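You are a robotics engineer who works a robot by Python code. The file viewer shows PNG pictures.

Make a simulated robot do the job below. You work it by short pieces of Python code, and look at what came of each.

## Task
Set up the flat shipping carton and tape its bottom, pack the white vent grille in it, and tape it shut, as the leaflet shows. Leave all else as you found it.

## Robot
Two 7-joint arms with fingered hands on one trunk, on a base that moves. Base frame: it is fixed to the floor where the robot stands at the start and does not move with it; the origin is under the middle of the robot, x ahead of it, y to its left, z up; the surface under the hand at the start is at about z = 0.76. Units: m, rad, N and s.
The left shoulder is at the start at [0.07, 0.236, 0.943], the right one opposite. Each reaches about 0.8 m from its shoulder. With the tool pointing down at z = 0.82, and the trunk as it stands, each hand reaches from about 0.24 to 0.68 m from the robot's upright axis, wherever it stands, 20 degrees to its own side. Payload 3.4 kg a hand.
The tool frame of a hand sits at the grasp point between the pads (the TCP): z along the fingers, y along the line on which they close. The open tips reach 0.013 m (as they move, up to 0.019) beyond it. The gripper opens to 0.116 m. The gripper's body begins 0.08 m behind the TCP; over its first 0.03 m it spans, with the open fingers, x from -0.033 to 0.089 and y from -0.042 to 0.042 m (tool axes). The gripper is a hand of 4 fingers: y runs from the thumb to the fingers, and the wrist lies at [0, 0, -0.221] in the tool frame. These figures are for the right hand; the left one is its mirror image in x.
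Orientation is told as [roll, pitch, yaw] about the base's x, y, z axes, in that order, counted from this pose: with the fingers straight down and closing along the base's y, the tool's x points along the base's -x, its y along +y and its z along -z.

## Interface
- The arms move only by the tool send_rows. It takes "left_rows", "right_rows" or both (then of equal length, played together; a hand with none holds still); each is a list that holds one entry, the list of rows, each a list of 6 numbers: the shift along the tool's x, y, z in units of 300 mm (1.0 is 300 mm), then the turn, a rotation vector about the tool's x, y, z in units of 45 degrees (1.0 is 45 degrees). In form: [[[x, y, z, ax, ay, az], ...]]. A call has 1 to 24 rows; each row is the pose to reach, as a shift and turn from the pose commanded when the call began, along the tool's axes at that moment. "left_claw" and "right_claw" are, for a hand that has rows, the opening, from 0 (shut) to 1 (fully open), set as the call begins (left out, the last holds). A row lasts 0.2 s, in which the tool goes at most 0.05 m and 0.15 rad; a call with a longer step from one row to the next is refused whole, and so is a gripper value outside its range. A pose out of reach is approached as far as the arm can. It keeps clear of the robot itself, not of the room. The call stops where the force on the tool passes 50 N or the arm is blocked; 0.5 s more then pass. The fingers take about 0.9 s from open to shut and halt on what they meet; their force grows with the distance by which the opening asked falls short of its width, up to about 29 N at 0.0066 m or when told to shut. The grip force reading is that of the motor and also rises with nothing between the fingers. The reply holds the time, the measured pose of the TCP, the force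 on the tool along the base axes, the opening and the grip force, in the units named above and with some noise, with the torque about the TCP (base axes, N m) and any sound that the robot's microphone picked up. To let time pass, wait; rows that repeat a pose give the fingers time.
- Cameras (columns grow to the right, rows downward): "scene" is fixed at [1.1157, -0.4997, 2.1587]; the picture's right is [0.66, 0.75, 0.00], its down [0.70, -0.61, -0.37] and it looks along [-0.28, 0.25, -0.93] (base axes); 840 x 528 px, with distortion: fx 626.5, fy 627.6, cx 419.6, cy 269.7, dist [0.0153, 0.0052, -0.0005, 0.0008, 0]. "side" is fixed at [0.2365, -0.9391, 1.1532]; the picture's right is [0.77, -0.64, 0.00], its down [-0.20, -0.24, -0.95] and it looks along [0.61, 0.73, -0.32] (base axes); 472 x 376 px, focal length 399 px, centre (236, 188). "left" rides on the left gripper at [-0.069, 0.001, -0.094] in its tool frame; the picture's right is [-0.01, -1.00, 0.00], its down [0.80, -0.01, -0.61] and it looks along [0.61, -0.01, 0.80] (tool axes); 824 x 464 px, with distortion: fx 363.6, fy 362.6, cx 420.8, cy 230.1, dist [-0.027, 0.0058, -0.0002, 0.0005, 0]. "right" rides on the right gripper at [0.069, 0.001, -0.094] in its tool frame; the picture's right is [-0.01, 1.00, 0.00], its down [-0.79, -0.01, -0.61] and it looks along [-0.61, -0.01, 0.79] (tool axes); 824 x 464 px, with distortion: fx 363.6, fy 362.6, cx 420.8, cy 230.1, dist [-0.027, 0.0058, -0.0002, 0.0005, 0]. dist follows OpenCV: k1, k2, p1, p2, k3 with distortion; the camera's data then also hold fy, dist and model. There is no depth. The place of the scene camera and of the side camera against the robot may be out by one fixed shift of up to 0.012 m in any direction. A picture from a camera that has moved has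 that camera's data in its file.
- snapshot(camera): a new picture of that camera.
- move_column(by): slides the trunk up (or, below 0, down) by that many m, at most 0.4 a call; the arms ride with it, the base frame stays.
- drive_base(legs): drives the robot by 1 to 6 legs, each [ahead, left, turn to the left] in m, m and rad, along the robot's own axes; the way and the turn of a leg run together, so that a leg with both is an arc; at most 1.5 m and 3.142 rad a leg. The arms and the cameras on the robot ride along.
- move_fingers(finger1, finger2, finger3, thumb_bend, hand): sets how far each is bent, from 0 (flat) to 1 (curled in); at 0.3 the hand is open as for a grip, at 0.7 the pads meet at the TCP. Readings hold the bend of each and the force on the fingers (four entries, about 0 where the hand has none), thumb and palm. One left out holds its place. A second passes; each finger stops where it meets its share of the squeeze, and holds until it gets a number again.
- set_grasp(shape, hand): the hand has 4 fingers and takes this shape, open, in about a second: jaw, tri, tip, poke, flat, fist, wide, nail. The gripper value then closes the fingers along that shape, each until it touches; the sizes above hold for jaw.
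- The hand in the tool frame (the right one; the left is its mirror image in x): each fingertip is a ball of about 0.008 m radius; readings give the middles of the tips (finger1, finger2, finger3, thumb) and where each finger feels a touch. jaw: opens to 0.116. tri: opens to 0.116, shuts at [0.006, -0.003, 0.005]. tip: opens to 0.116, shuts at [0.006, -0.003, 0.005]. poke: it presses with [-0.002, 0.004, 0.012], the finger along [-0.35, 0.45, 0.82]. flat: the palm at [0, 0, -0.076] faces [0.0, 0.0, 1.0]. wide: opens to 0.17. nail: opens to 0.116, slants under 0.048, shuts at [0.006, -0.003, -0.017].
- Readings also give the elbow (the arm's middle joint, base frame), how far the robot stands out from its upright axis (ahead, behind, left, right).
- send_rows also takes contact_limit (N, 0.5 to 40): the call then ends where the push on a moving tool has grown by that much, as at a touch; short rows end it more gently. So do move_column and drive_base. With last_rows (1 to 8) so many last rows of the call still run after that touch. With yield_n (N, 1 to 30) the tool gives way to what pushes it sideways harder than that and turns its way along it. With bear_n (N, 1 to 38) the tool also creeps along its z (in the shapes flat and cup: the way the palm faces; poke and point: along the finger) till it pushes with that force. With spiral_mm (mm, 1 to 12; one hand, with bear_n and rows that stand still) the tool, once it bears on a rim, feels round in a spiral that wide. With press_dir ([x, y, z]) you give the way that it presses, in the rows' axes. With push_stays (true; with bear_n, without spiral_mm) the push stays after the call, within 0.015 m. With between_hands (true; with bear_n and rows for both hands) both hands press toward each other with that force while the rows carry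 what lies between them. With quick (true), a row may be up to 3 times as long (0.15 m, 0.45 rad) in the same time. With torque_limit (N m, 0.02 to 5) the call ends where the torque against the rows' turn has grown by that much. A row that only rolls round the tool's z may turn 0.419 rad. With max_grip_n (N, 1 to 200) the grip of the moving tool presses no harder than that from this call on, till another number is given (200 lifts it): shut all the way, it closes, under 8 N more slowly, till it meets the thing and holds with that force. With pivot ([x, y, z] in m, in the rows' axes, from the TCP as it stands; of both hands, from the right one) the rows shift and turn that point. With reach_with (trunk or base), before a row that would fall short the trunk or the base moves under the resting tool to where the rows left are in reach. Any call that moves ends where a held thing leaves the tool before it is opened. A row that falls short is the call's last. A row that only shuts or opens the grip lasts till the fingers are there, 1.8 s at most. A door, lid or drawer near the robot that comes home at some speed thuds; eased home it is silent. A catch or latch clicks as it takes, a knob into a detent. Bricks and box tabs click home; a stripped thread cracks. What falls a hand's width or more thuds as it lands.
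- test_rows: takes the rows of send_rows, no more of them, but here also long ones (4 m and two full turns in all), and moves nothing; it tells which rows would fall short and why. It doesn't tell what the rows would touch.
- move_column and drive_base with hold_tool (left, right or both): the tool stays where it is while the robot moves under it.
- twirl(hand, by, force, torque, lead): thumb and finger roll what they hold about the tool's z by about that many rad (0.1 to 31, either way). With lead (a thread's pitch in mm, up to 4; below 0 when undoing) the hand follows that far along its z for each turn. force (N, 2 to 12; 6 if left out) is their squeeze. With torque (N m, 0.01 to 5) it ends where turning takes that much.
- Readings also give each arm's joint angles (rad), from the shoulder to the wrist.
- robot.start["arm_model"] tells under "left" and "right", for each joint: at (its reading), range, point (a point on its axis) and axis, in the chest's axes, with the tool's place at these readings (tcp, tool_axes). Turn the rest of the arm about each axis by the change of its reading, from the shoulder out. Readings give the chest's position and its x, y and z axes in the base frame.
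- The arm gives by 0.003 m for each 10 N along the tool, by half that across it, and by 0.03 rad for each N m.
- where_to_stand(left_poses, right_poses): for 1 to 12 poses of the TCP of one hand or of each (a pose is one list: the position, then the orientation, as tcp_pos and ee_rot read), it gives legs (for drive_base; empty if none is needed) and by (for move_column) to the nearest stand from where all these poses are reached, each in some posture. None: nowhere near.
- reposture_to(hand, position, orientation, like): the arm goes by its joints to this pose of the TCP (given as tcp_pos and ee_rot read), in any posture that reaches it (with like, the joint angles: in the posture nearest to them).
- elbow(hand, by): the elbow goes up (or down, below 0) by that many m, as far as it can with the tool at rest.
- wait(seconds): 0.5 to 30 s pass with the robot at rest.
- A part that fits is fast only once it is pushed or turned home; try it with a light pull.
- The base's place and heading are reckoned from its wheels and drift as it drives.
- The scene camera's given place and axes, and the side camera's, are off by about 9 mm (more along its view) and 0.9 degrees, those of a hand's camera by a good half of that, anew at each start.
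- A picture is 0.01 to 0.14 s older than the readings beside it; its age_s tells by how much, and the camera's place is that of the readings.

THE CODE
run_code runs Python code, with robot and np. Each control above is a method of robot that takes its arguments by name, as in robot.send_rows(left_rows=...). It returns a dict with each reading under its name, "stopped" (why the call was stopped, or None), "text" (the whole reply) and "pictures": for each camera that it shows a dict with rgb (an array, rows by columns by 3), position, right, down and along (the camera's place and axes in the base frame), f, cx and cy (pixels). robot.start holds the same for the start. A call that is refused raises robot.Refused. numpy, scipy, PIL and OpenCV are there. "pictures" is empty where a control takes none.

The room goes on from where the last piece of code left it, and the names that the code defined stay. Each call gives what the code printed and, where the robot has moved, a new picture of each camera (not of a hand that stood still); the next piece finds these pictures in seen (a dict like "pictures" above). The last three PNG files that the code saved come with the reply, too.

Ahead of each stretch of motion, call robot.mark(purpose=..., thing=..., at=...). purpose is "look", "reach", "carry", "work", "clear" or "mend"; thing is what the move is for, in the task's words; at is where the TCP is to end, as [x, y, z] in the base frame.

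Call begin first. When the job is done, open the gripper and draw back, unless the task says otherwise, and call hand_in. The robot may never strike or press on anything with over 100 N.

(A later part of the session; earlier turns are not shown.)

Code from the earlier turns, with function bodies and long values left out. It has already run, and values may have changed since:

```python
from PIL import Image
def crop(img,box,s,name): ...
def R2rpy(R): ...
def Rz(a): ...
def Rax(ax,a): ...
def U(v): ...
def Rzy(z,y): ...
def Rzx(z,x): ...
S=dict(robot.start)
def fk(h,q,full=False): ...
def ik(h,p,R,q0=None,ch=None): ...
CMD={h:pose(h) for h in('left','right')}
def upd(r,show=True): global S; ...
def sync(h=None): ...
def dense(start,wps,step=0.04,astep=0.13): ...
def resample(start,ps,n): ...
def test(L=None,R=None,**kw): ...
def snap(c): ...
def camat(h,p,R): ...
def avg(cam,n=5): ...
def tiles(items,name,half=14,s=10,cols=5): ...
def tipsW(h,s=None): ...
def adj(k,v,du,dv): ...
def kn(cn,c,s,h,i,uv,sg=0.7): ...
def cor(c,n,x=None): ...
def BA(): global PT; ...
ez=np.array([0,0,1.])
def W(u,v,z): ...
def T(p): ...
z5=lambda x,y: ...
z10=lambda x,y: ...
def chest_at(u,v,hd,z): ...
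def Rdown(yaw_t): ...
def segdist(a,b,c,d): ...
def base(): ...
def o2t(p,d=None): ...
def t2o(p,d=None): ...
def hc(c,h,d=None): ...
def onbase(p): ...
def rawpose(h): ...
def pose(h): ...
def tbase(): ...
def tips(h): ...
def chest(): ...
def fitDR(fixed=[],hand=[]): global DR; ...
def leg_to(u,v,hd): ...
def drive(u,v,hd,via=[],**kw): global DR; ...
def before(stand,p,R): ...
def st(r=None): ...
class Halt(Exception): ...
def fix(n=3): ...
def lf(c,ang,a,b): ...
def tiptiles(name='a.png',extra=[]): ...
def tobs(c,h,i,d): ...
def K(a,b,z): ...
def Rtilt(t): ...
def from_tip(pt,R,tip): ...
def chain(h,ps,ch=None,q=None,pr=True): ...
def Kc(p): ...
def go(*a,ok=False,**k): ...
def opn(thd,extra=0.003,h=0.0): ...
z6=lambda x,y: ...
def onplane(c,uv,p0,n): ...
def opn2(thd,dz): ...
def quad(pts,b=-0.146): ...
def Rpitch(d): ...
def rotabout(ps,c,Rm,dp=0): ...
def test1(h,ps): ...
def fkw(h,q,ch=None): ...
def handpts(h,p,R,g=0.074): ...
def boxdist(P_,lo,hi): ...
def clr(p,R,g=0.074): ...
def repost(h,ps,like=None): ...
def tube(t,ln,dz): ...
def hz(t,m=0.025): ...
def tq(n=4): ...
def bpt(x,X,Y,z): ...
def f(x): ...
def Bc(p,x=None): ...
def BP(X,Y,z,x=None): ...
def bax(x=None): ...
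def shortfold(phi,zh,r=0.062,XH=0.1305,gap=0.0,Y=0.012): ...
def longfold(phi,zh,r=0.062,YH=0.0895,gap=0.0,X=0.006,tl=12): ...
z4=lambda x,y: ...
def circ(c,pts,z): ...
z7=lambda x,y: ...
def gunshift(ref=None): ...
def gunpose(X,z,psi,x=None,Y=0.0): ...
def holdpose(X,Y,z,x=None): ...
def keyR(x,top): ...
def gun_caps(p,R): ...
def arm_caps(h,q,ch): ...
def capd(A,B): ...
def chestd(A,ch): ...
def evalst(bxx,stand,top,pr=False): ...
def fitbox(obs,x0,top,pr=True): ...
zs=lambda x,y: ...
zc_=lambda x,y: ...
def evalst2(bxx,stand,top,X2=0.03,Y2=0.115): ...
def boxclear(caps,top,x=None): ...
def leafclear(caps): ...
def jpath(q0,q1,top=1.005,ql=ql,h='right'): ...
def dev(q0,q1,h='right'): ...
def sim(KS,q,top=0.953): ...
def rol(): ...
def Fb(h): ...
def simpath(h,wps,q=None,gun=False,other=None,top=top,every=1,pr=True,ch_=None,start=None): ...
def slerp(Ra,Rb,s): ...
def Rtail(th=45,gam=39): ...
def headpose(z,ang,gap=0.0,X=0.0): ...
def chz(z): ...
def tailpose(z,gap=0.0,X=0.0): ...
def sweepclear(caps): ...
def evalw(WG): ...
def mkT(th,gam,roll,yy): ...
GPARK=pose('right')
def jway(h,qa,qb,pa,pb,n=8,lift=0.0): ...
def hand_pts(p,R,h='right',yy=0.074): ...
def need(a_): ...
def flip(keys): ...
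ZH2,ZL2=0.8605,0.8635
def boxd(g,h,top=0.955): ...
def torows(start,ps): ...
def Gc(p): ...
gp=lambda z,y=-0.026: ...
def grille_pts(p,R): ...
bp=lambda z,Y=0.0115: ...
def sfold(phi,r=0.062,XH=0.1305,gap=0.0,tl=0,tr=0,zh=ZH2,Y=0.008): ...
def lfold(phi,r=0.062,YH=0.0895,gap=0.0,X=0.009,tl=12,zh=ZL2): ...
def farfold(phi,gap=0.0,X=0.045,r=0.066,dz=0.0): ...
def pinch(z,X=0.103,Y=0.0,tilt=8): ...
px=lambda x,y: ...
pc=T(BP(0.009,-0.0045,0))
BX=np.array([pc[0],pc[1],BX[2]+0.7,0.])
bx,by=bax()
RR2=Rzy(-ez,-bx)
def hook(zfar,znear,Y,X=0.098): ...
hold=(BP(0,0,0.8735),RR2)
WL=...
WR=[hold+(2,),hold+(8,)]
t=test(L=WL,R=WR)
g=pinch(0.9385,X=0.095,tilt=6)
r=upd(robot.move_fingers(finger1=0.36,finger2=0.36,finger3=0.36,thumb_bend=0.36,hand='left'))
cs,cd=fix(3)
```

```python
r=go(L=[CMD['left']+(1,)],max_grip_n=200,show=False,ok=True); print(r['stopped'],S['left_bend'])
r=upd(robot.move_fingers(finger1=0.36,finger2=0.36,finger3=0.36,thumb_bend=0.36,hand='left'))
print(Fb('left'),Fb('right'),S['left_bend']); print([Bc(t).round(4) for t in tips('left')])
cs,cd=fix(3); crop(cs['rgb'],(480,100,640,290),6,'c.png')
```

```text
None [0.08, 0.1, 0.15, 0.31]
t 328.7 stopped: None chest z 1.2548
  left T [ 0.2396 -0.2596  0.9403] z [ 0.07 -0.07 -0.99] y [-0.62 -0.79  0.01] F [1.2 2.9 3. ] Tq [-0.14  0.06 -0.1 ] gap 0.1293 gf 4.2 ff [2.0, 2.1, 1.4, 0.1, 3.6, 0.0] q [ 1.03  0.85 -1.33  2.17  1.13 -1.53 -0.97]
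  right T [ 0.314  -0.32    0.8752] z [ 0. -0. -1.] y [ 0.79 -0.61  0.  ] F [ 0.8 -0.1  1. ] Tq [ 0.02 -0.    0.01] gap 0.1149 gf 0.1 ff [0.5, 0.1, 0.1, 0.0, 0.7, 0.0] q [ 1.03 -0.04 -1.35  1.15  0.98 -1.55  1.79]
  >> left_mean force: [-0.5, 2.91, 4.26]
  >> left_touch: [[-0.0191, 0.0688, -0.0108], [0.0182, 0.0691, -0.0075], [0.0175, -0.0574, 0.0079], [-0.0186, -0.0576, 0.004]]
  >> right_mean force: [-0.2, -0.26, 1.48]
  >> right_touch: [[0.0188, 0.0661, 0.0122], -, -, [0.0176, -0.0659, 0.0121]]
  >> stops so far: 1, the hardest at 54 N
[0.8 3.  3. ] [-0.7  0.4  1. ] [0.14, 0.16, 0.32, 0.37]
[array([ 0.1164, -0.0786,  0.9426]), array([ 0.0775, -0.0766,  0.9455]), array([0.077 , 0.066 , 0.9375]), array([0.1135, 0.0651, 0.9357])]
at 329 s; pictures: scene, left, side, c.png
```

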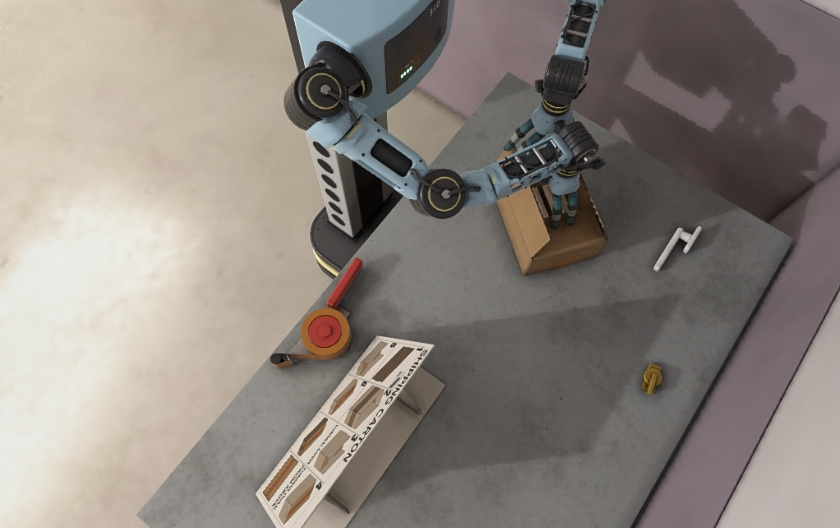

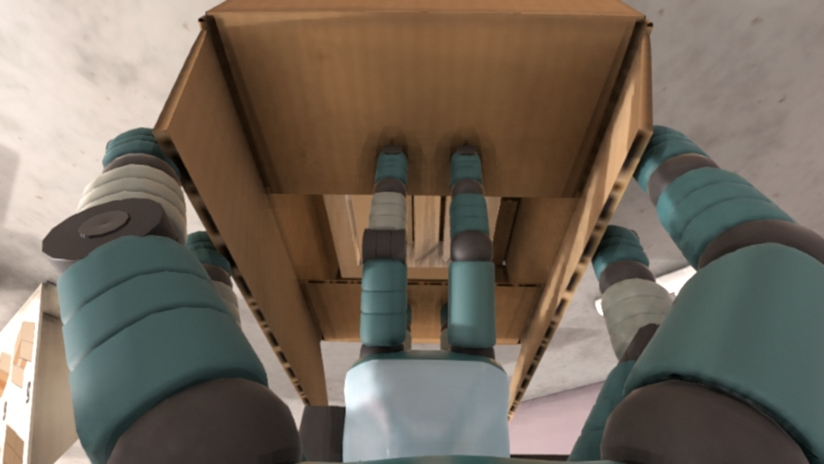

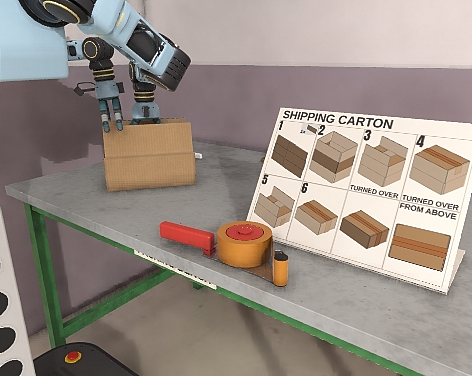

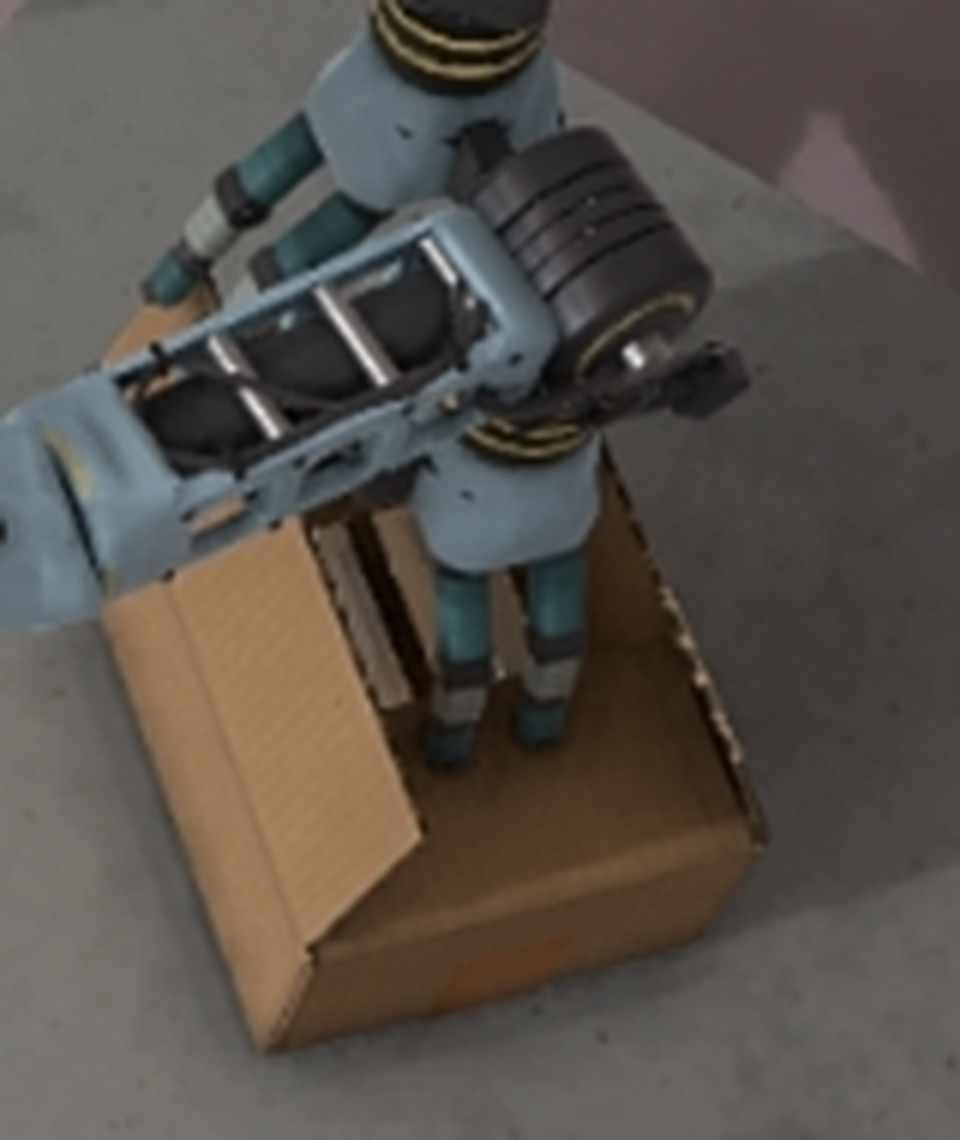

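```python
g=pinch(0.9185,X=0.095,Y=0.0,tilt=6)
t=test(L=[g+(4,)]); assert 'every row' in t['text']
r=go(L=[g+(4,)],contact_limit=22,ok=True)
print(Fb('left'),Fb('right'),S['left_bend']); print([Bc(t).round(4) for t in tips('left')])
cs,cd=fix(3); crop(cs['rgb'],(480,100,640,290),6,'c.png')
```

```text
every row is in reach
left fingertips at the last pose, as now bent (base frame): [[0.668, 0.162, 0.92], [0.704, 0.148, 0.923], [0.763, 0.279, 0.917], [0.728, 0.293, 0.915]]
t 330.2 stopped: None chest z 1.2551
  left T [ 0.2401 -0.2589  0.9239] z [ 0.08 -0.06 -0.99] y [-0.62 -0.79 -0.  ] F [0.3 1.3 9.8] Tq [ 0.24 -0.08  0.  ] gap 0.129 gf 5.6 ff [2.4, 2.1, 2.1, 0.0, 4.5, 0.0] q [ 1.    0.84 -1.36  2.14  1.08 -1.5  -0.97]
  right T [ 0.3138 -0.3206  0.8753] z [ 0. -0. -1.] y [ 0.79 -0.61  0.  ] F [-0.2 -0.8  2.1] Tq [ 0.03  0.03 -0.04] gap 0.1156 gf 0.0 ff [0.3, 0.1, 0.6, 0.0, 0.3, 0.0] q [ 1.03 -0.04 -1.35  1.14  0.98 -1.55  1.79]
  >> left_touch: [[-0.0194, 0.0603, -0.026], [0.0173, 0.0611, -0.0197], [0.0184, -0.0572, 0.0063], [-0.0199, -0.0582, 0.0052]]
  >> right_touch: [[0.018, 0.0655, 0.012], -, [-0.0189, -0.0661, 0.0126], -]
  >> left joints allow a turn about the tool's z of: [2.094, -2.618]
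  >> stops so far: 1, the hardest at 54 N
[0.5 1.2 9.8] [-0.3 -0.7  2.1] [0.13, 0.16, 0.33, 0.37]
[array([ 0.1161, -0.0778,  0.925 ]), array([ 0.0772, -0.0757,  0.9279]), array([0.0763, 0.065 , 0.9213]), array([0.1138, 0.066 , 0.9202])]
at 330 s; pictures: scene, left, side, c.png
```

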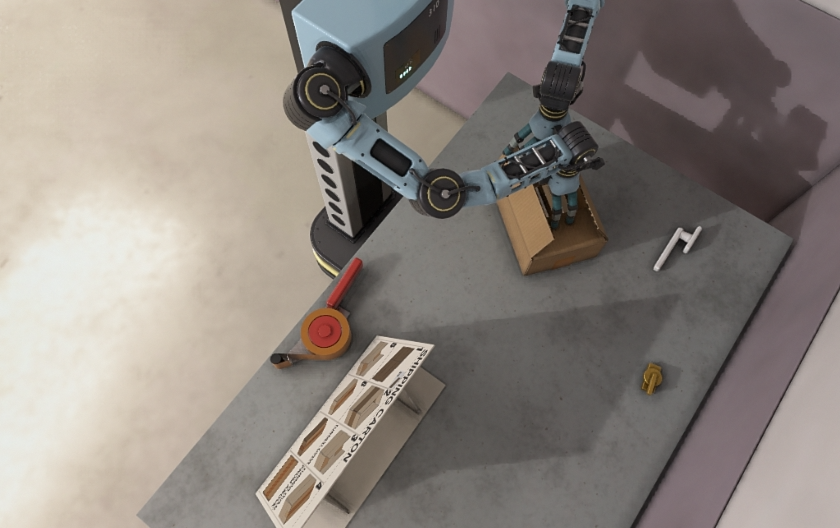

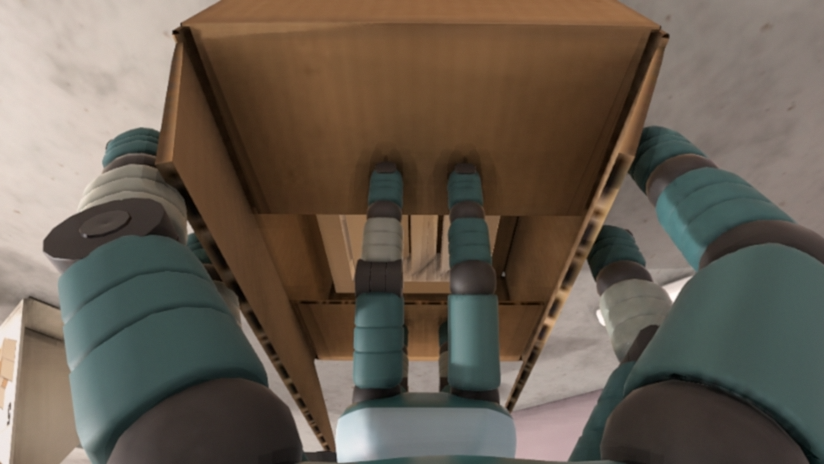

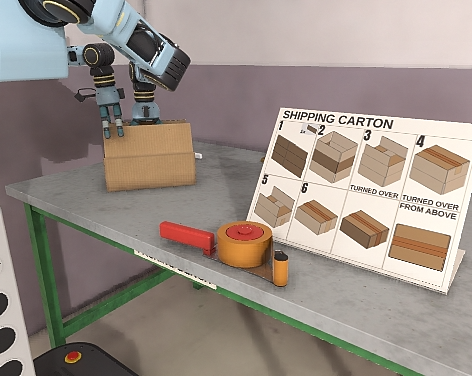

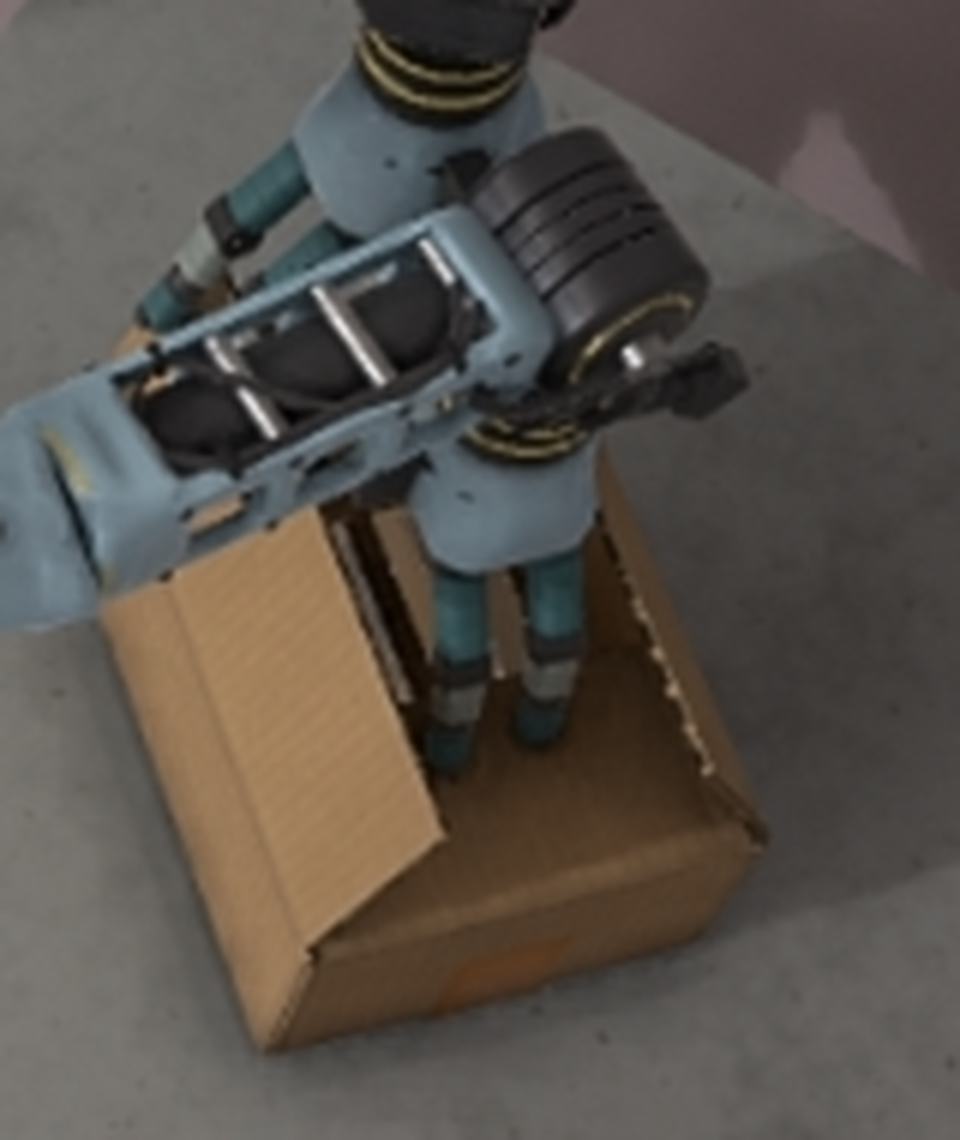

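```python
RN=RR2
for ax,cond in((ez,lambda R:(R@[0,0.132,0])@by<0),(by,lambda R:(R@[0,0.132,0])[2]>0)):
    RN=[Rax(ax,s*3)@RN for s in(1,-1) if cond(Rax(ax,s*3)@RN)][0]
def nearfold(phi,gap=0.0,X=0.022,r=0.062,dz=0.0):
    f=np.radians(phi); Y=0.0895-r*np.sin(f)+(0.0098+gap)*np.cos(f); z=ZL2+r*np.cos(f)+(0.0098+gap)*np.sin(f)+dz
    return from_tip(BP(X,-Y,z),RN,[0.019,-0.066,0.005])
n0=nearfold(23,0.008); print(Bc(n0[0]),[Bc(n0[0]+n0[1]@np.array(t)).round(3) for t in S['right_fingertips']])
WR=[(BP(0,-0.003,0.886),RR2,1),(BP(-0.035,-0.005,0.915),RR2,2),(BP(-0.06,-0.008,0.972),RR2,2),(BP(-0.06,-0.045,0.978),RR2,1),(BP(-0.055,-0.098,0.968),RN,2),n0+(2,)]
t=test(R=WR); assert 'every row' in t['text']
robot.mark(purpose='reach',thing='carton top near long flap',at=[float(x) for x in t2o(n0[0])])
r=go(R=WR); print(Fb('left'),Fb('right'),S['left_bend']); print([Bc(t).round(4) for t in tips('left')])
cs,cd=fix(3); crop(cs['rgb'],(480,100,640,290),6,'c.png'); Image.fromarray(snap('left')['rgb']).save('d.png')
```

```text
[-0.0426 -0.1041  0.9359] [array([-0.109, -0.088,  0.935]), array([-0.108, -0.127,  0.935]), array([ 0.025, -0.119,  0.927]), array([ 0.022, -0.083,  0.928])]
every row is in reach
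right fingertips at the last pose, as now bent (base frame): [[0.871, 0.062, 0.936], [0.855, 0.028, 0.936], [0.737, 0.088, 0.928], [0.752, 0.122, 0.928]]
t 332.8 stopped: None chest z 1.2525
  left T [ 0.2398 -0.2605  0.9229] z [ 0.08 -0.06 -0.99] y [-0.62 -0.79 -0.  ] F [1.6 0.8 7.6] Tq [ 0.19 -0.1   0.02] gap 0.1278 gf 4.5 ff [1.9, 1.6, 1.9, 0.0, 4.2, 0.0] q [ 1.    0.85 -1.36  2.15  1.08 -1.5  -0.97]
  right T [ 0.2831 -0.4294  0.9374] z [ 0.04 -0.03 -1.  ] y [ 0.76 -0.65  0.05] F [-0.1 -0.2 -0.8] Tq [-0.02  0.   -0.01] gap 0.1156 gf 0.0 ff [0.0, 0.0, 0.0, 0.0, 0.0, 0.0] q [ 1.03  0.38 -1.27  1.76  1.04 -1.74  1.96]
  >> left_touch: [[-0.0179, 0.0593, -0.0259], [0.0179, 0.0598, -0.0197], [0.0178, -0.0565, 0.0065], [-0.0187, -0.0568, 0.0056]]
  >> right joints allow a turn about the tool's z of: [1.222, -5.061]
  >> stops so far: 1, the hardest at 54 N
[-0.8  1.7  7.6] [ 0.  -0.2 -0.8] [0.15, 0.17, 0.33, 0.37]
[array([ 0.1138, -0.0786,  0.9232]), array([ 0.0762, -0.077 ,  0.9253]), array([0.0755, 0.0636, 0.9203]), array([0.113 , 0.0646, 0.9192])]
at 333 s; pictures: scene, right, side, c.png, d.png
```

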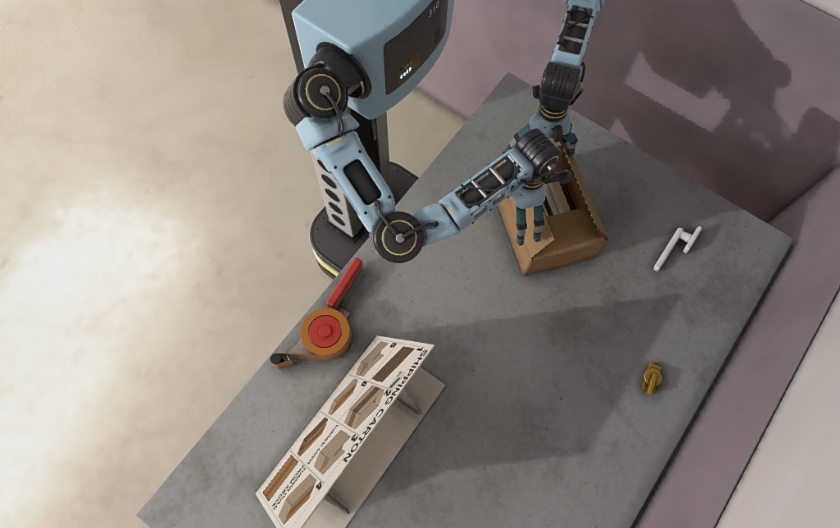

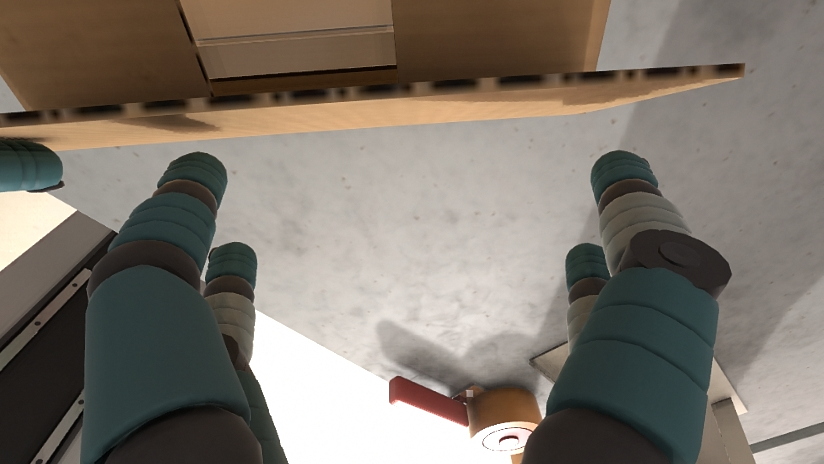

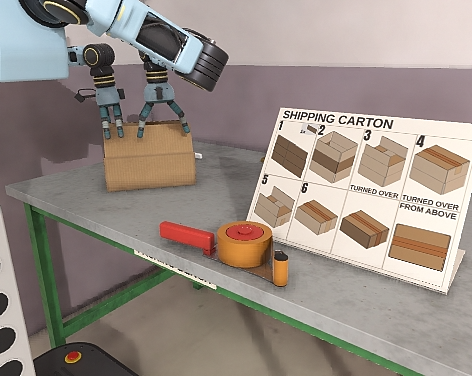

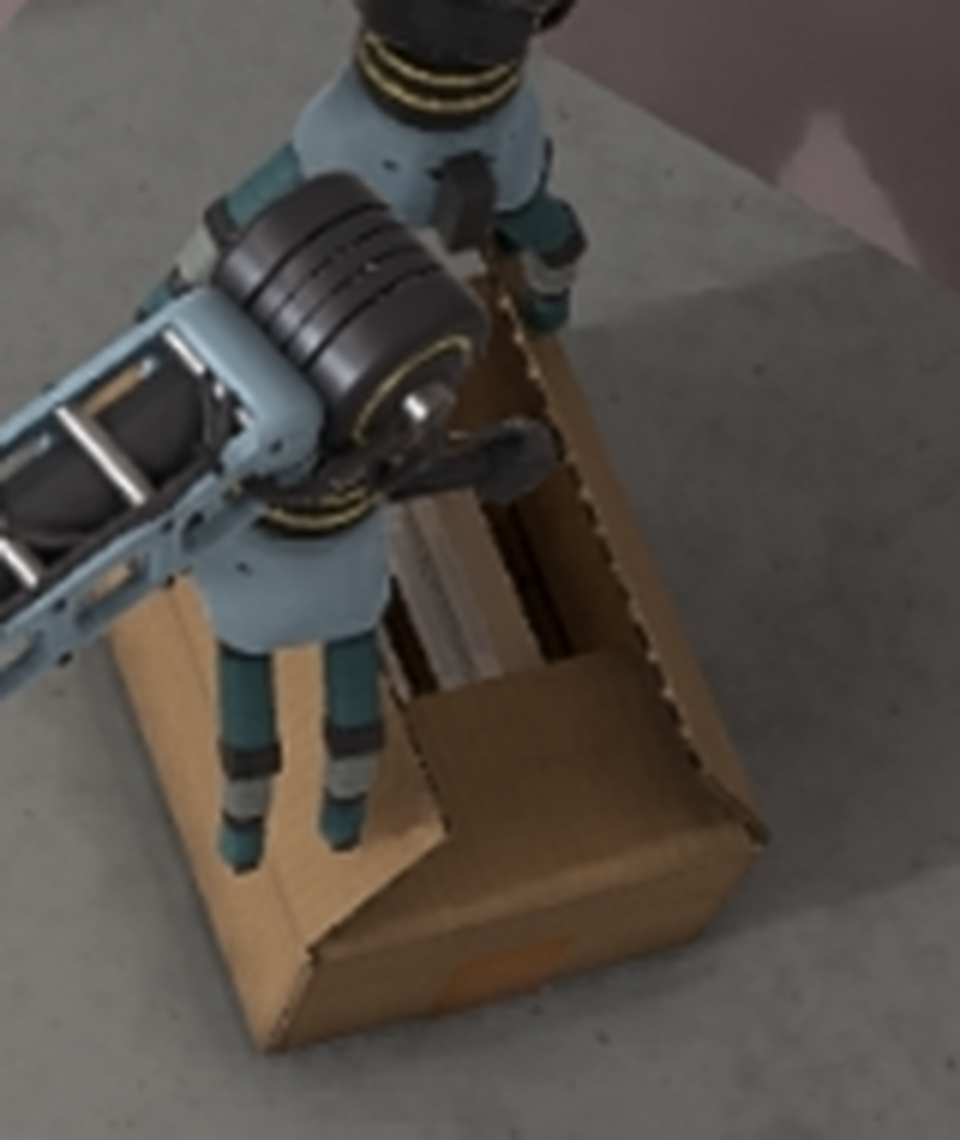

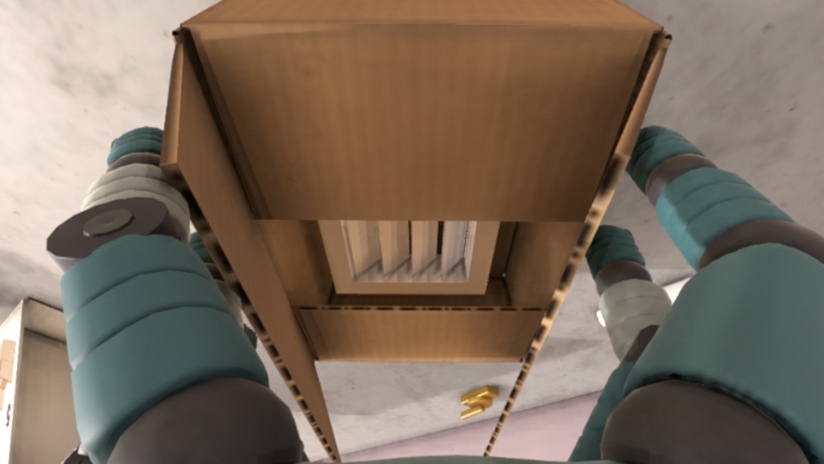

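```python
pl,Rl=CMD['left']
def fball(phi,r=0.061):
    f=np.radians(phi); return by*(-r*np.sin(f)+0.0098*np.cos(f))+ez*(r*np.cos(f)+0.0098*np.sin(f))
PH=[(33.5,25),(41,32),(49,40),(57,48),(65,57),(73,66),(81,76),(87,85),(90,90)]
Ls=[(pl+fball(a_)-fball(33.5)+ez*0.0015*(a_-33.5)/56,Rl,1) for a_,_ in PH]; Rs=[nearfold(b_)+(1,) for _,b_ in PH]
t=test(L=Ls,R=Rs); assert 'every row' in t['text']
robot.mark(purpose='work',thing='fold the top long flaps',at=[float(x) for x in t2o(Rs[-1][0])])
r=go(L=Ls,R=Rs,contact_limit=18,ok=True); print(Fb('left'),Fb('right'),S['left_bend']); print([Bc(t).round(4) for t in tips('left')]); print([Bc(t).round(4) for t in tips('right')])
cs,cd=fix(3); crop(cs['rgb'],(480,100,640,290),6,'c.png'); crop(cd['rgb'],(80,70,220,200),7,'d.png')
```

```text
every row is in reach
left fingertips at the last pose, as now bent (base frame): [[0.654, 0.13, 0.874], [0.689, 0.117, 0.877], [0.747, 0.244, 0.872], [0.714, 0.26, 0.87]]
right fingertips at the last pose, as now bent (base frame): [[0.893, 0.112, 0.882], [0.877, 0.078, 0.882], [0.759, 0.138, 0.874], [0.775, 0.171, 0.874]]
t 336.7 stopped: None chest z 1.2523
  left T [ 0.2158 -0.2877  0.8761] z [ 0.09 -0.05 -0.99] y [-0.62 -0.79 -0.01] F [2.3 1.5 6.1] Tq [ 0.34 -0.18 -0.08] gap 0.1244 gf 2.9 ff [0.1, 0.0, 0.8, 0.0, 4.9, 0.0] q [ 0.94  0.75 -1.46  2.11  0.94 -1.45 -0.88]
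  right T [ 0.3172 -0.3855  0.8848] z [ 0.04 -0.02 -1.  ] y [ 0.76 -0.65  0.04] F [-2.8 -1.3  5.4] Tq [0.24 0.21 0.16] gap 0.1156 gf 0.0 ff [0.0, 0.0, 0.0, 0.0, 4.2, 0.0] q [ 1.03  0.19 -1.35  1.42  0.98 -1.59  1.86]
  >> left_touch: [-, -, [0.0178, -0.0591, 0.0105], [-0.0211, -0.0677, 0.0076]]
  >> right_touch: [-, -, -, [0.0198, -0.0671, 0.0108]]
  >> left joints allow a turn about the tool's z of: [2.269, -4.887]
  >> right joints allow a turn about the tool's z of: [1.571, -4.887]
  >> stops so far: 1, the hardest at 54 N
[-0.9  2.6  6.1] [ 1.4 -2.7  5.4] [0.19, 0.21, 0.34, 0.37]
[array([ 0.1169, -0.1106,  0.8724]), array([ 0.0778, -0.1089,  0.876 ]), array([0.0781, 0.0256, 0.8754]), array([0.1153, 0.0291, 0.8737])]
[array([-0.1093, -0.0325,  0.8836]), array([-0.1085, -0.0715,  0.8837]), array([ 0.0246, -0.0639,  0.8765]), array([ 0.0221, -0.0273,  0.877 ])]
at 337 s; pictures: scene, right, left, side, c.png, d.png
```

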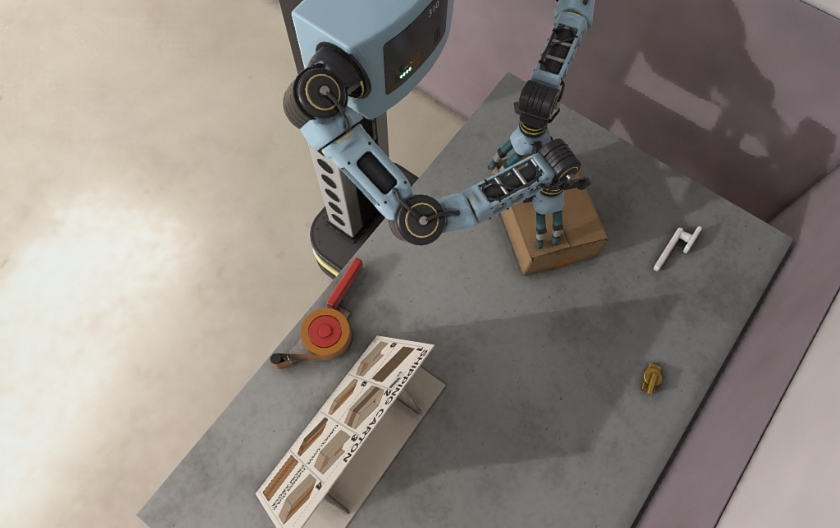

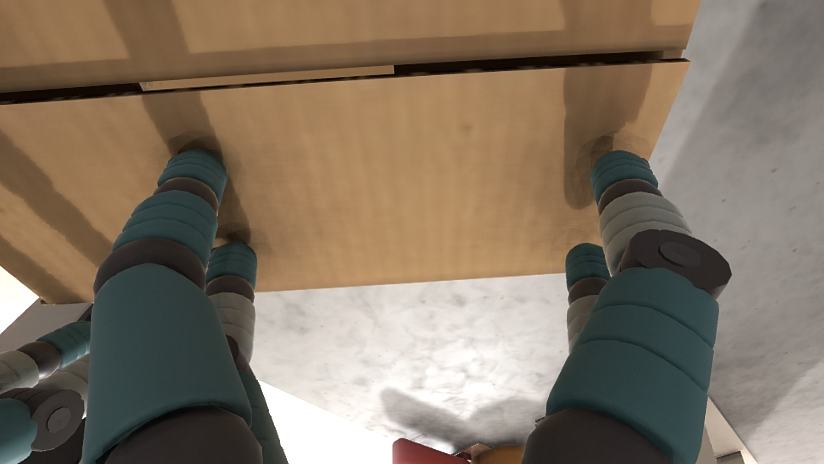

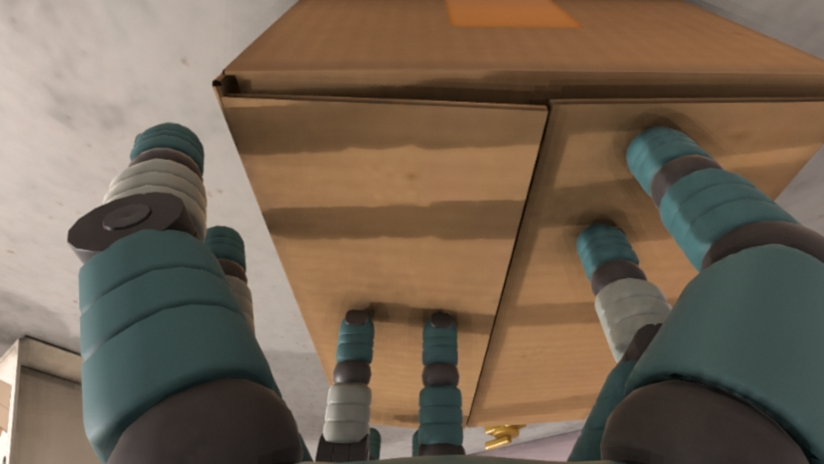

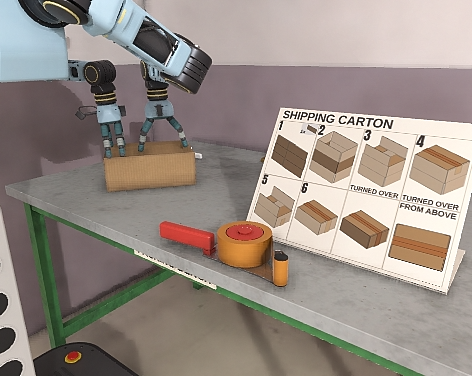

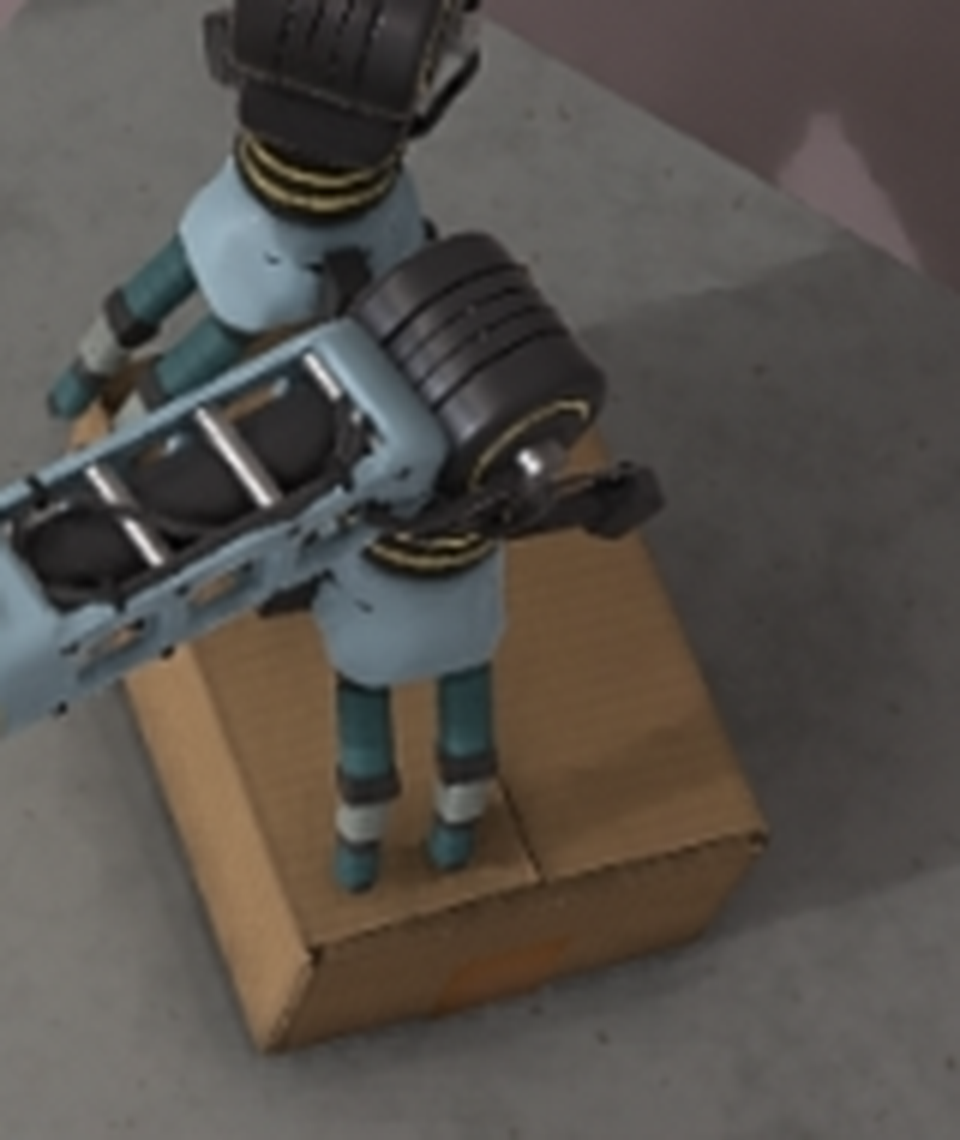

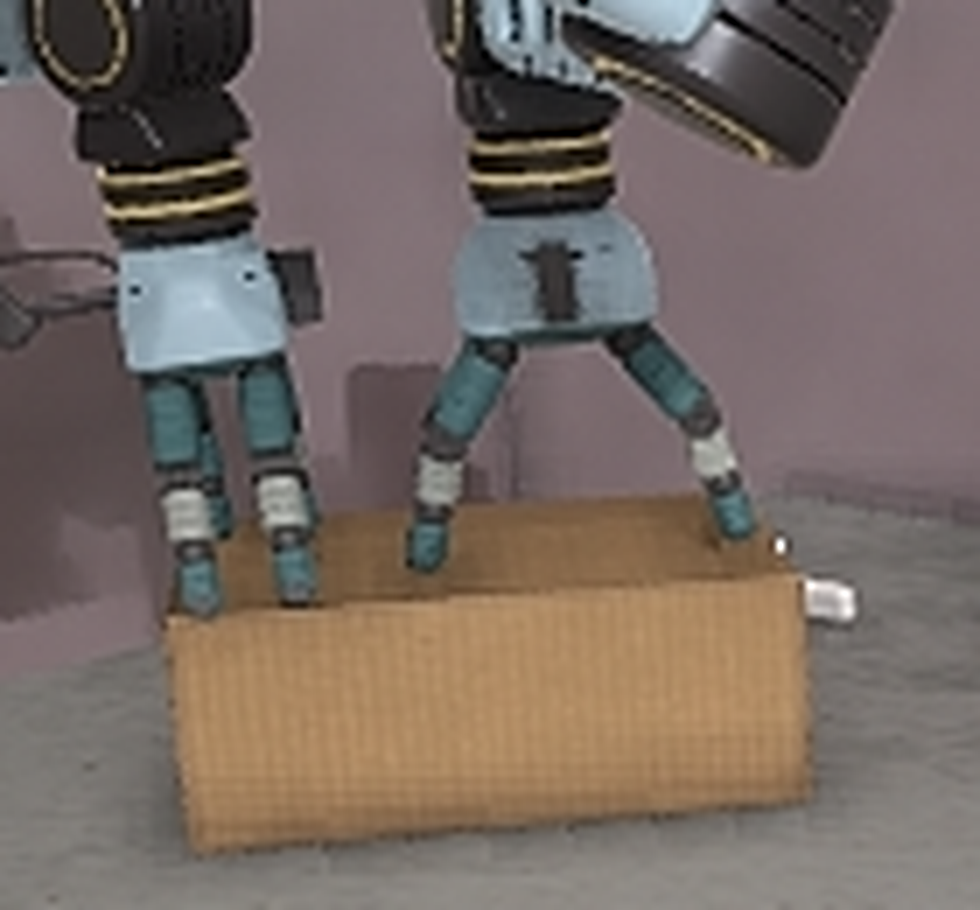

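```python
cs,cd=fix()
Image.fromarray(cs['rgb']).resize((1260,792),Image.LANCZOS).save('a.png')
Image.fromarray(cd['rgb']).resize((944,752),Image.LANCZOS).save('b.png')
st()
```

```text
t 336.7 stopped: None chest z 1.2523
  left T [ 0.2158 -0.2877  0.8761] z [ 0.09 -0.05 -0.99] y [-0.62 -0.79 -0.01] F [2.3 1.5 6.1] Tq [ 0.34 -0.18 -0.08] gap 0.1244 gf 2.9 ff [0.1, 0.0, 0.8, 0.0, 4.9, 0.0] q [ 0.94  0.75 -1.46  2.11  0.94 -1.45 -0.88]
  right T [ 0.3172 -0.3855  0.8848] z [ 0.04 -0.02 -1.  ] y [ 0.76 -0.65  0.04] F [-2.8 -1.3  5.4] Tq [0.24 0.21 0.16] gap 0.1156 gf 0.0 ff [0.0, 0.0, 0.0, 0.0, 4.2, 0.0] q [ 1.03  0.19 -1.35  1.42  0.98 -1.59  1.86]
  >> left_touch: [-, -, [0.0178, -0.0591, 0.0105], [-0.0211, -0.0677, 0.0076]]
  >> right_touch: [-, -, -, [0.0198, -0.0671, 0.0108]]
  >> left joints allow a turn about the tool's z of: [2.269, -4.887]
  >> right joints allow a turn about the tool's z of: [1.571, -4.887]
  >> stops so far: 1, the hardest at 54 N
at 337 s; pictures: a.png, b.png
```

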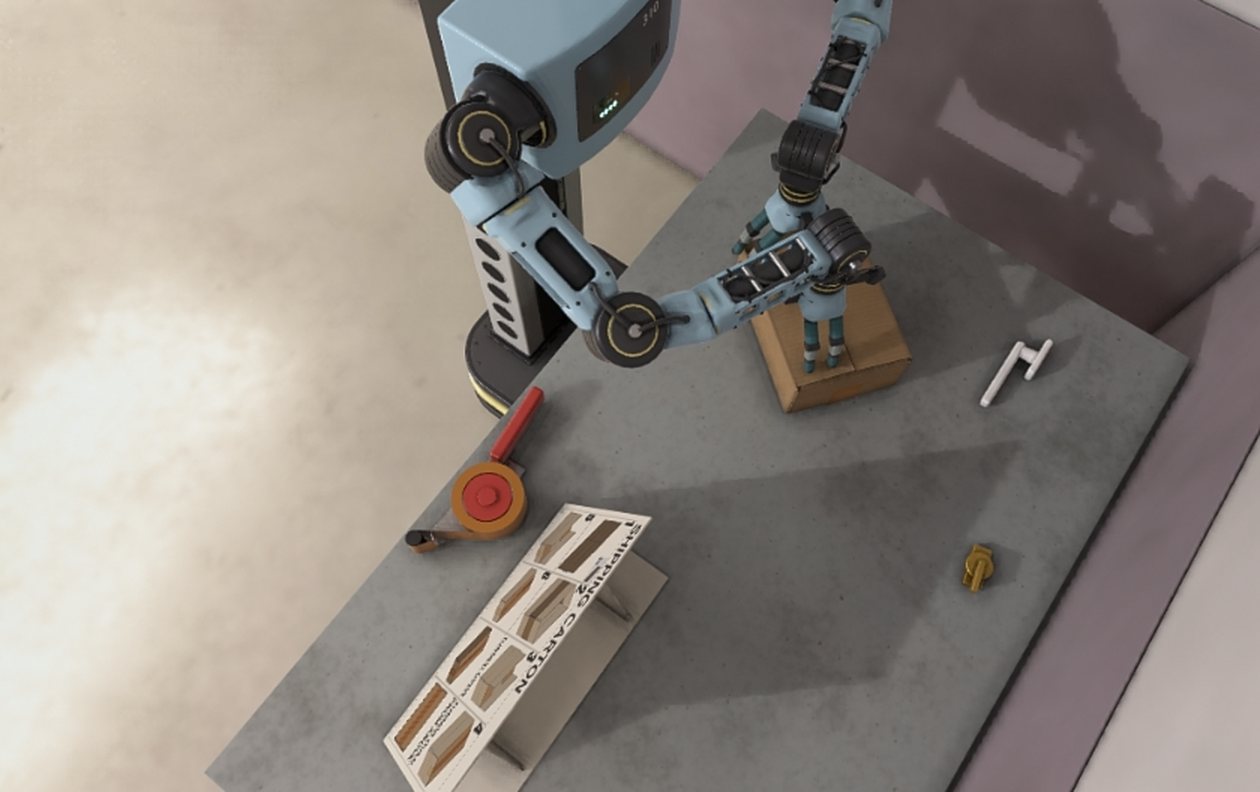

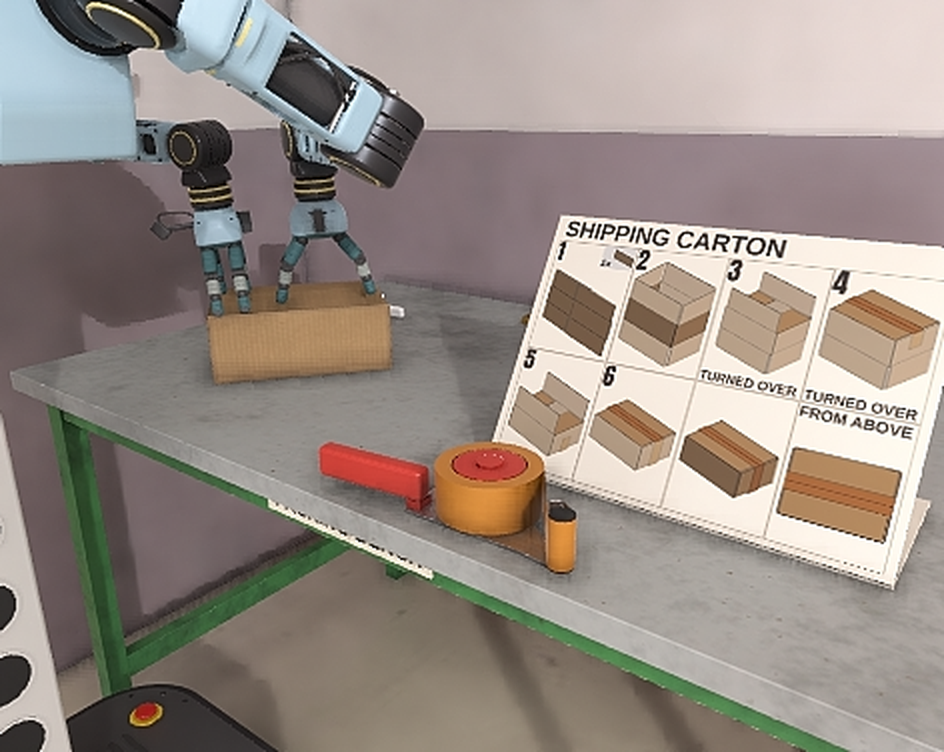

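```python
top=0.8655
for h in('left','right'):
    print(h,'TCP',Bc(pose(h)[0]).round(4)); print(np.array([Bc(t) for t in tips(h)]).round(4))
ch=chest()
oR=arm_caps('right',np.array(S['right_joint angles']),ch)
wl=[(BP(0.096,-0.028,0.897),slerp(CMD['left'][1],holdpose(0,0,0)[1],0.4)),holdpose(0.088,0,0.897),holdpose(0.088,0,top+0.0095)]
o=simpath('left',wl,other=oR,top=top)
print(T(GPARK[0]), GPARK[1].round(3))
```

```text
left TCP [ 0.0974 -0.0345  0.8761]
[[ 0.1169 -0.1106  0.8724]
 [ 0.0778 -0.1089  0.876 ]
 [ 0.0781  0.0256  0.8754]
 [ 0.1153  0.0291  0.8737]]
right TCP [-0.0427 -0.0491  0.8848]
[[-0.1093 -0.0325  0.8836]
 [-0.1085 -0.0715  0.8837]
 [ 0.0246 -0.0639  0.8765]
 [ 0.0221 -0.0273  0.877 ]]
0 [ 0.221 -0.283  0.897] [ 0.98  0.75 -1.42  2.1   1.04 -1.51 -0.9 ] 0.0 leaf/box/chest/other [0.445 0.038 0.148 0.028]
1 [ 0.245 -0.266  0.897] [ 1.02  0.74 -1.4   1.99  1.12 -1.54 -1.  ] 0.0 leaf/box/chest/other [0.458 0.038 0.174 0.018]
2 [ 0.245 -0.266  0.875] [ 0.99  0.72 -1.43  1.95  1.08 -1.5  -1.01] 0.0 leaf/box/chest/other [0.457 0.016 0.18  0.017]
[ 0.0778 -0.8704  0.7959] [[-0.076  0.997  0.   ]
 [ 0.997  0.076 -0.002]
 [-0.002  0.    -1.   ]]
at 337 s; pictures: none, as the robot has not moved
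```

```python
robot.mark(purpose="work",thing="top flaps of the carton",at=[float(x) for x in t2o(holdpose(0.09,0,top+0.0095)[0])])
R_h=holdpose(0,0,0)[1]
go(L=[(BP(0.097,-0.032,0.896),slerp(CMD['left'][1],R_h,0.4),1)],show=False)
r=go(L=[(BP(0.094,-0.018,0.899),slerp(CMD['left'][1],R_h,0.6),2),holdpose(0.09,0,0.895)+(3,)],lc=0.37,ok=True)
print(np.array([Bc(t) for t in tips('left')]).round(4), Bc(pose('left')[0]).round(4))
```

```text
t 339.2 stopped: None chest z 1.2522
  left T [ 0.2427 -0.2643  0.8961] z [-0.  0. -1.] y [-0.62 -0.79 -0.  ] F [0.4 0.6 2.2] Tq [ 0.07  0.   -0.01] gap 0.0651 gf 0.0 ff [0.0, 0.1, 0.1, 0.0, 1.9, 0.1] q [ 1.01  0.75 -1.4   2.    1.11 -1.54 -1.  ]
  right T [ 0.3174 -0.3854  0.8845] z [ 0.04 -0.02 -1.  ] y [ 0.76 -0.65  0.04] F [-2.1  0.2  2.9] Tq [0.18 0.19 0.13] gap 0.1156 gf 0.1 ff [0.0, 0.1, 0.1, 0.0, 3.4, 0.0] q [ 1.03  0.19 -1.35  1.42  0.98 -1.59  1.86]
  >> left_touch: [-, -, -, [-0.0176, -0.0399, 0.0111]]
  >> right_touch: [-, -, -, [0.0192, -0.0657, 0.0105]]
  >> left joints allow a turn about the tool's z of: [2.094, -4.363]
  >> stops so far: 1, the hardest at 54 N
[[ 0.1099 -0.037   0.8911]
 [ 0.0714 -0.0363  0.8914]
 [ 0.0717  0.0416  0.8906]
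 [ 0.1096  0.0424  0.8911]] [0.0907 0.0004 0.8961]
at 339 s; pictures: scene, left, side
```

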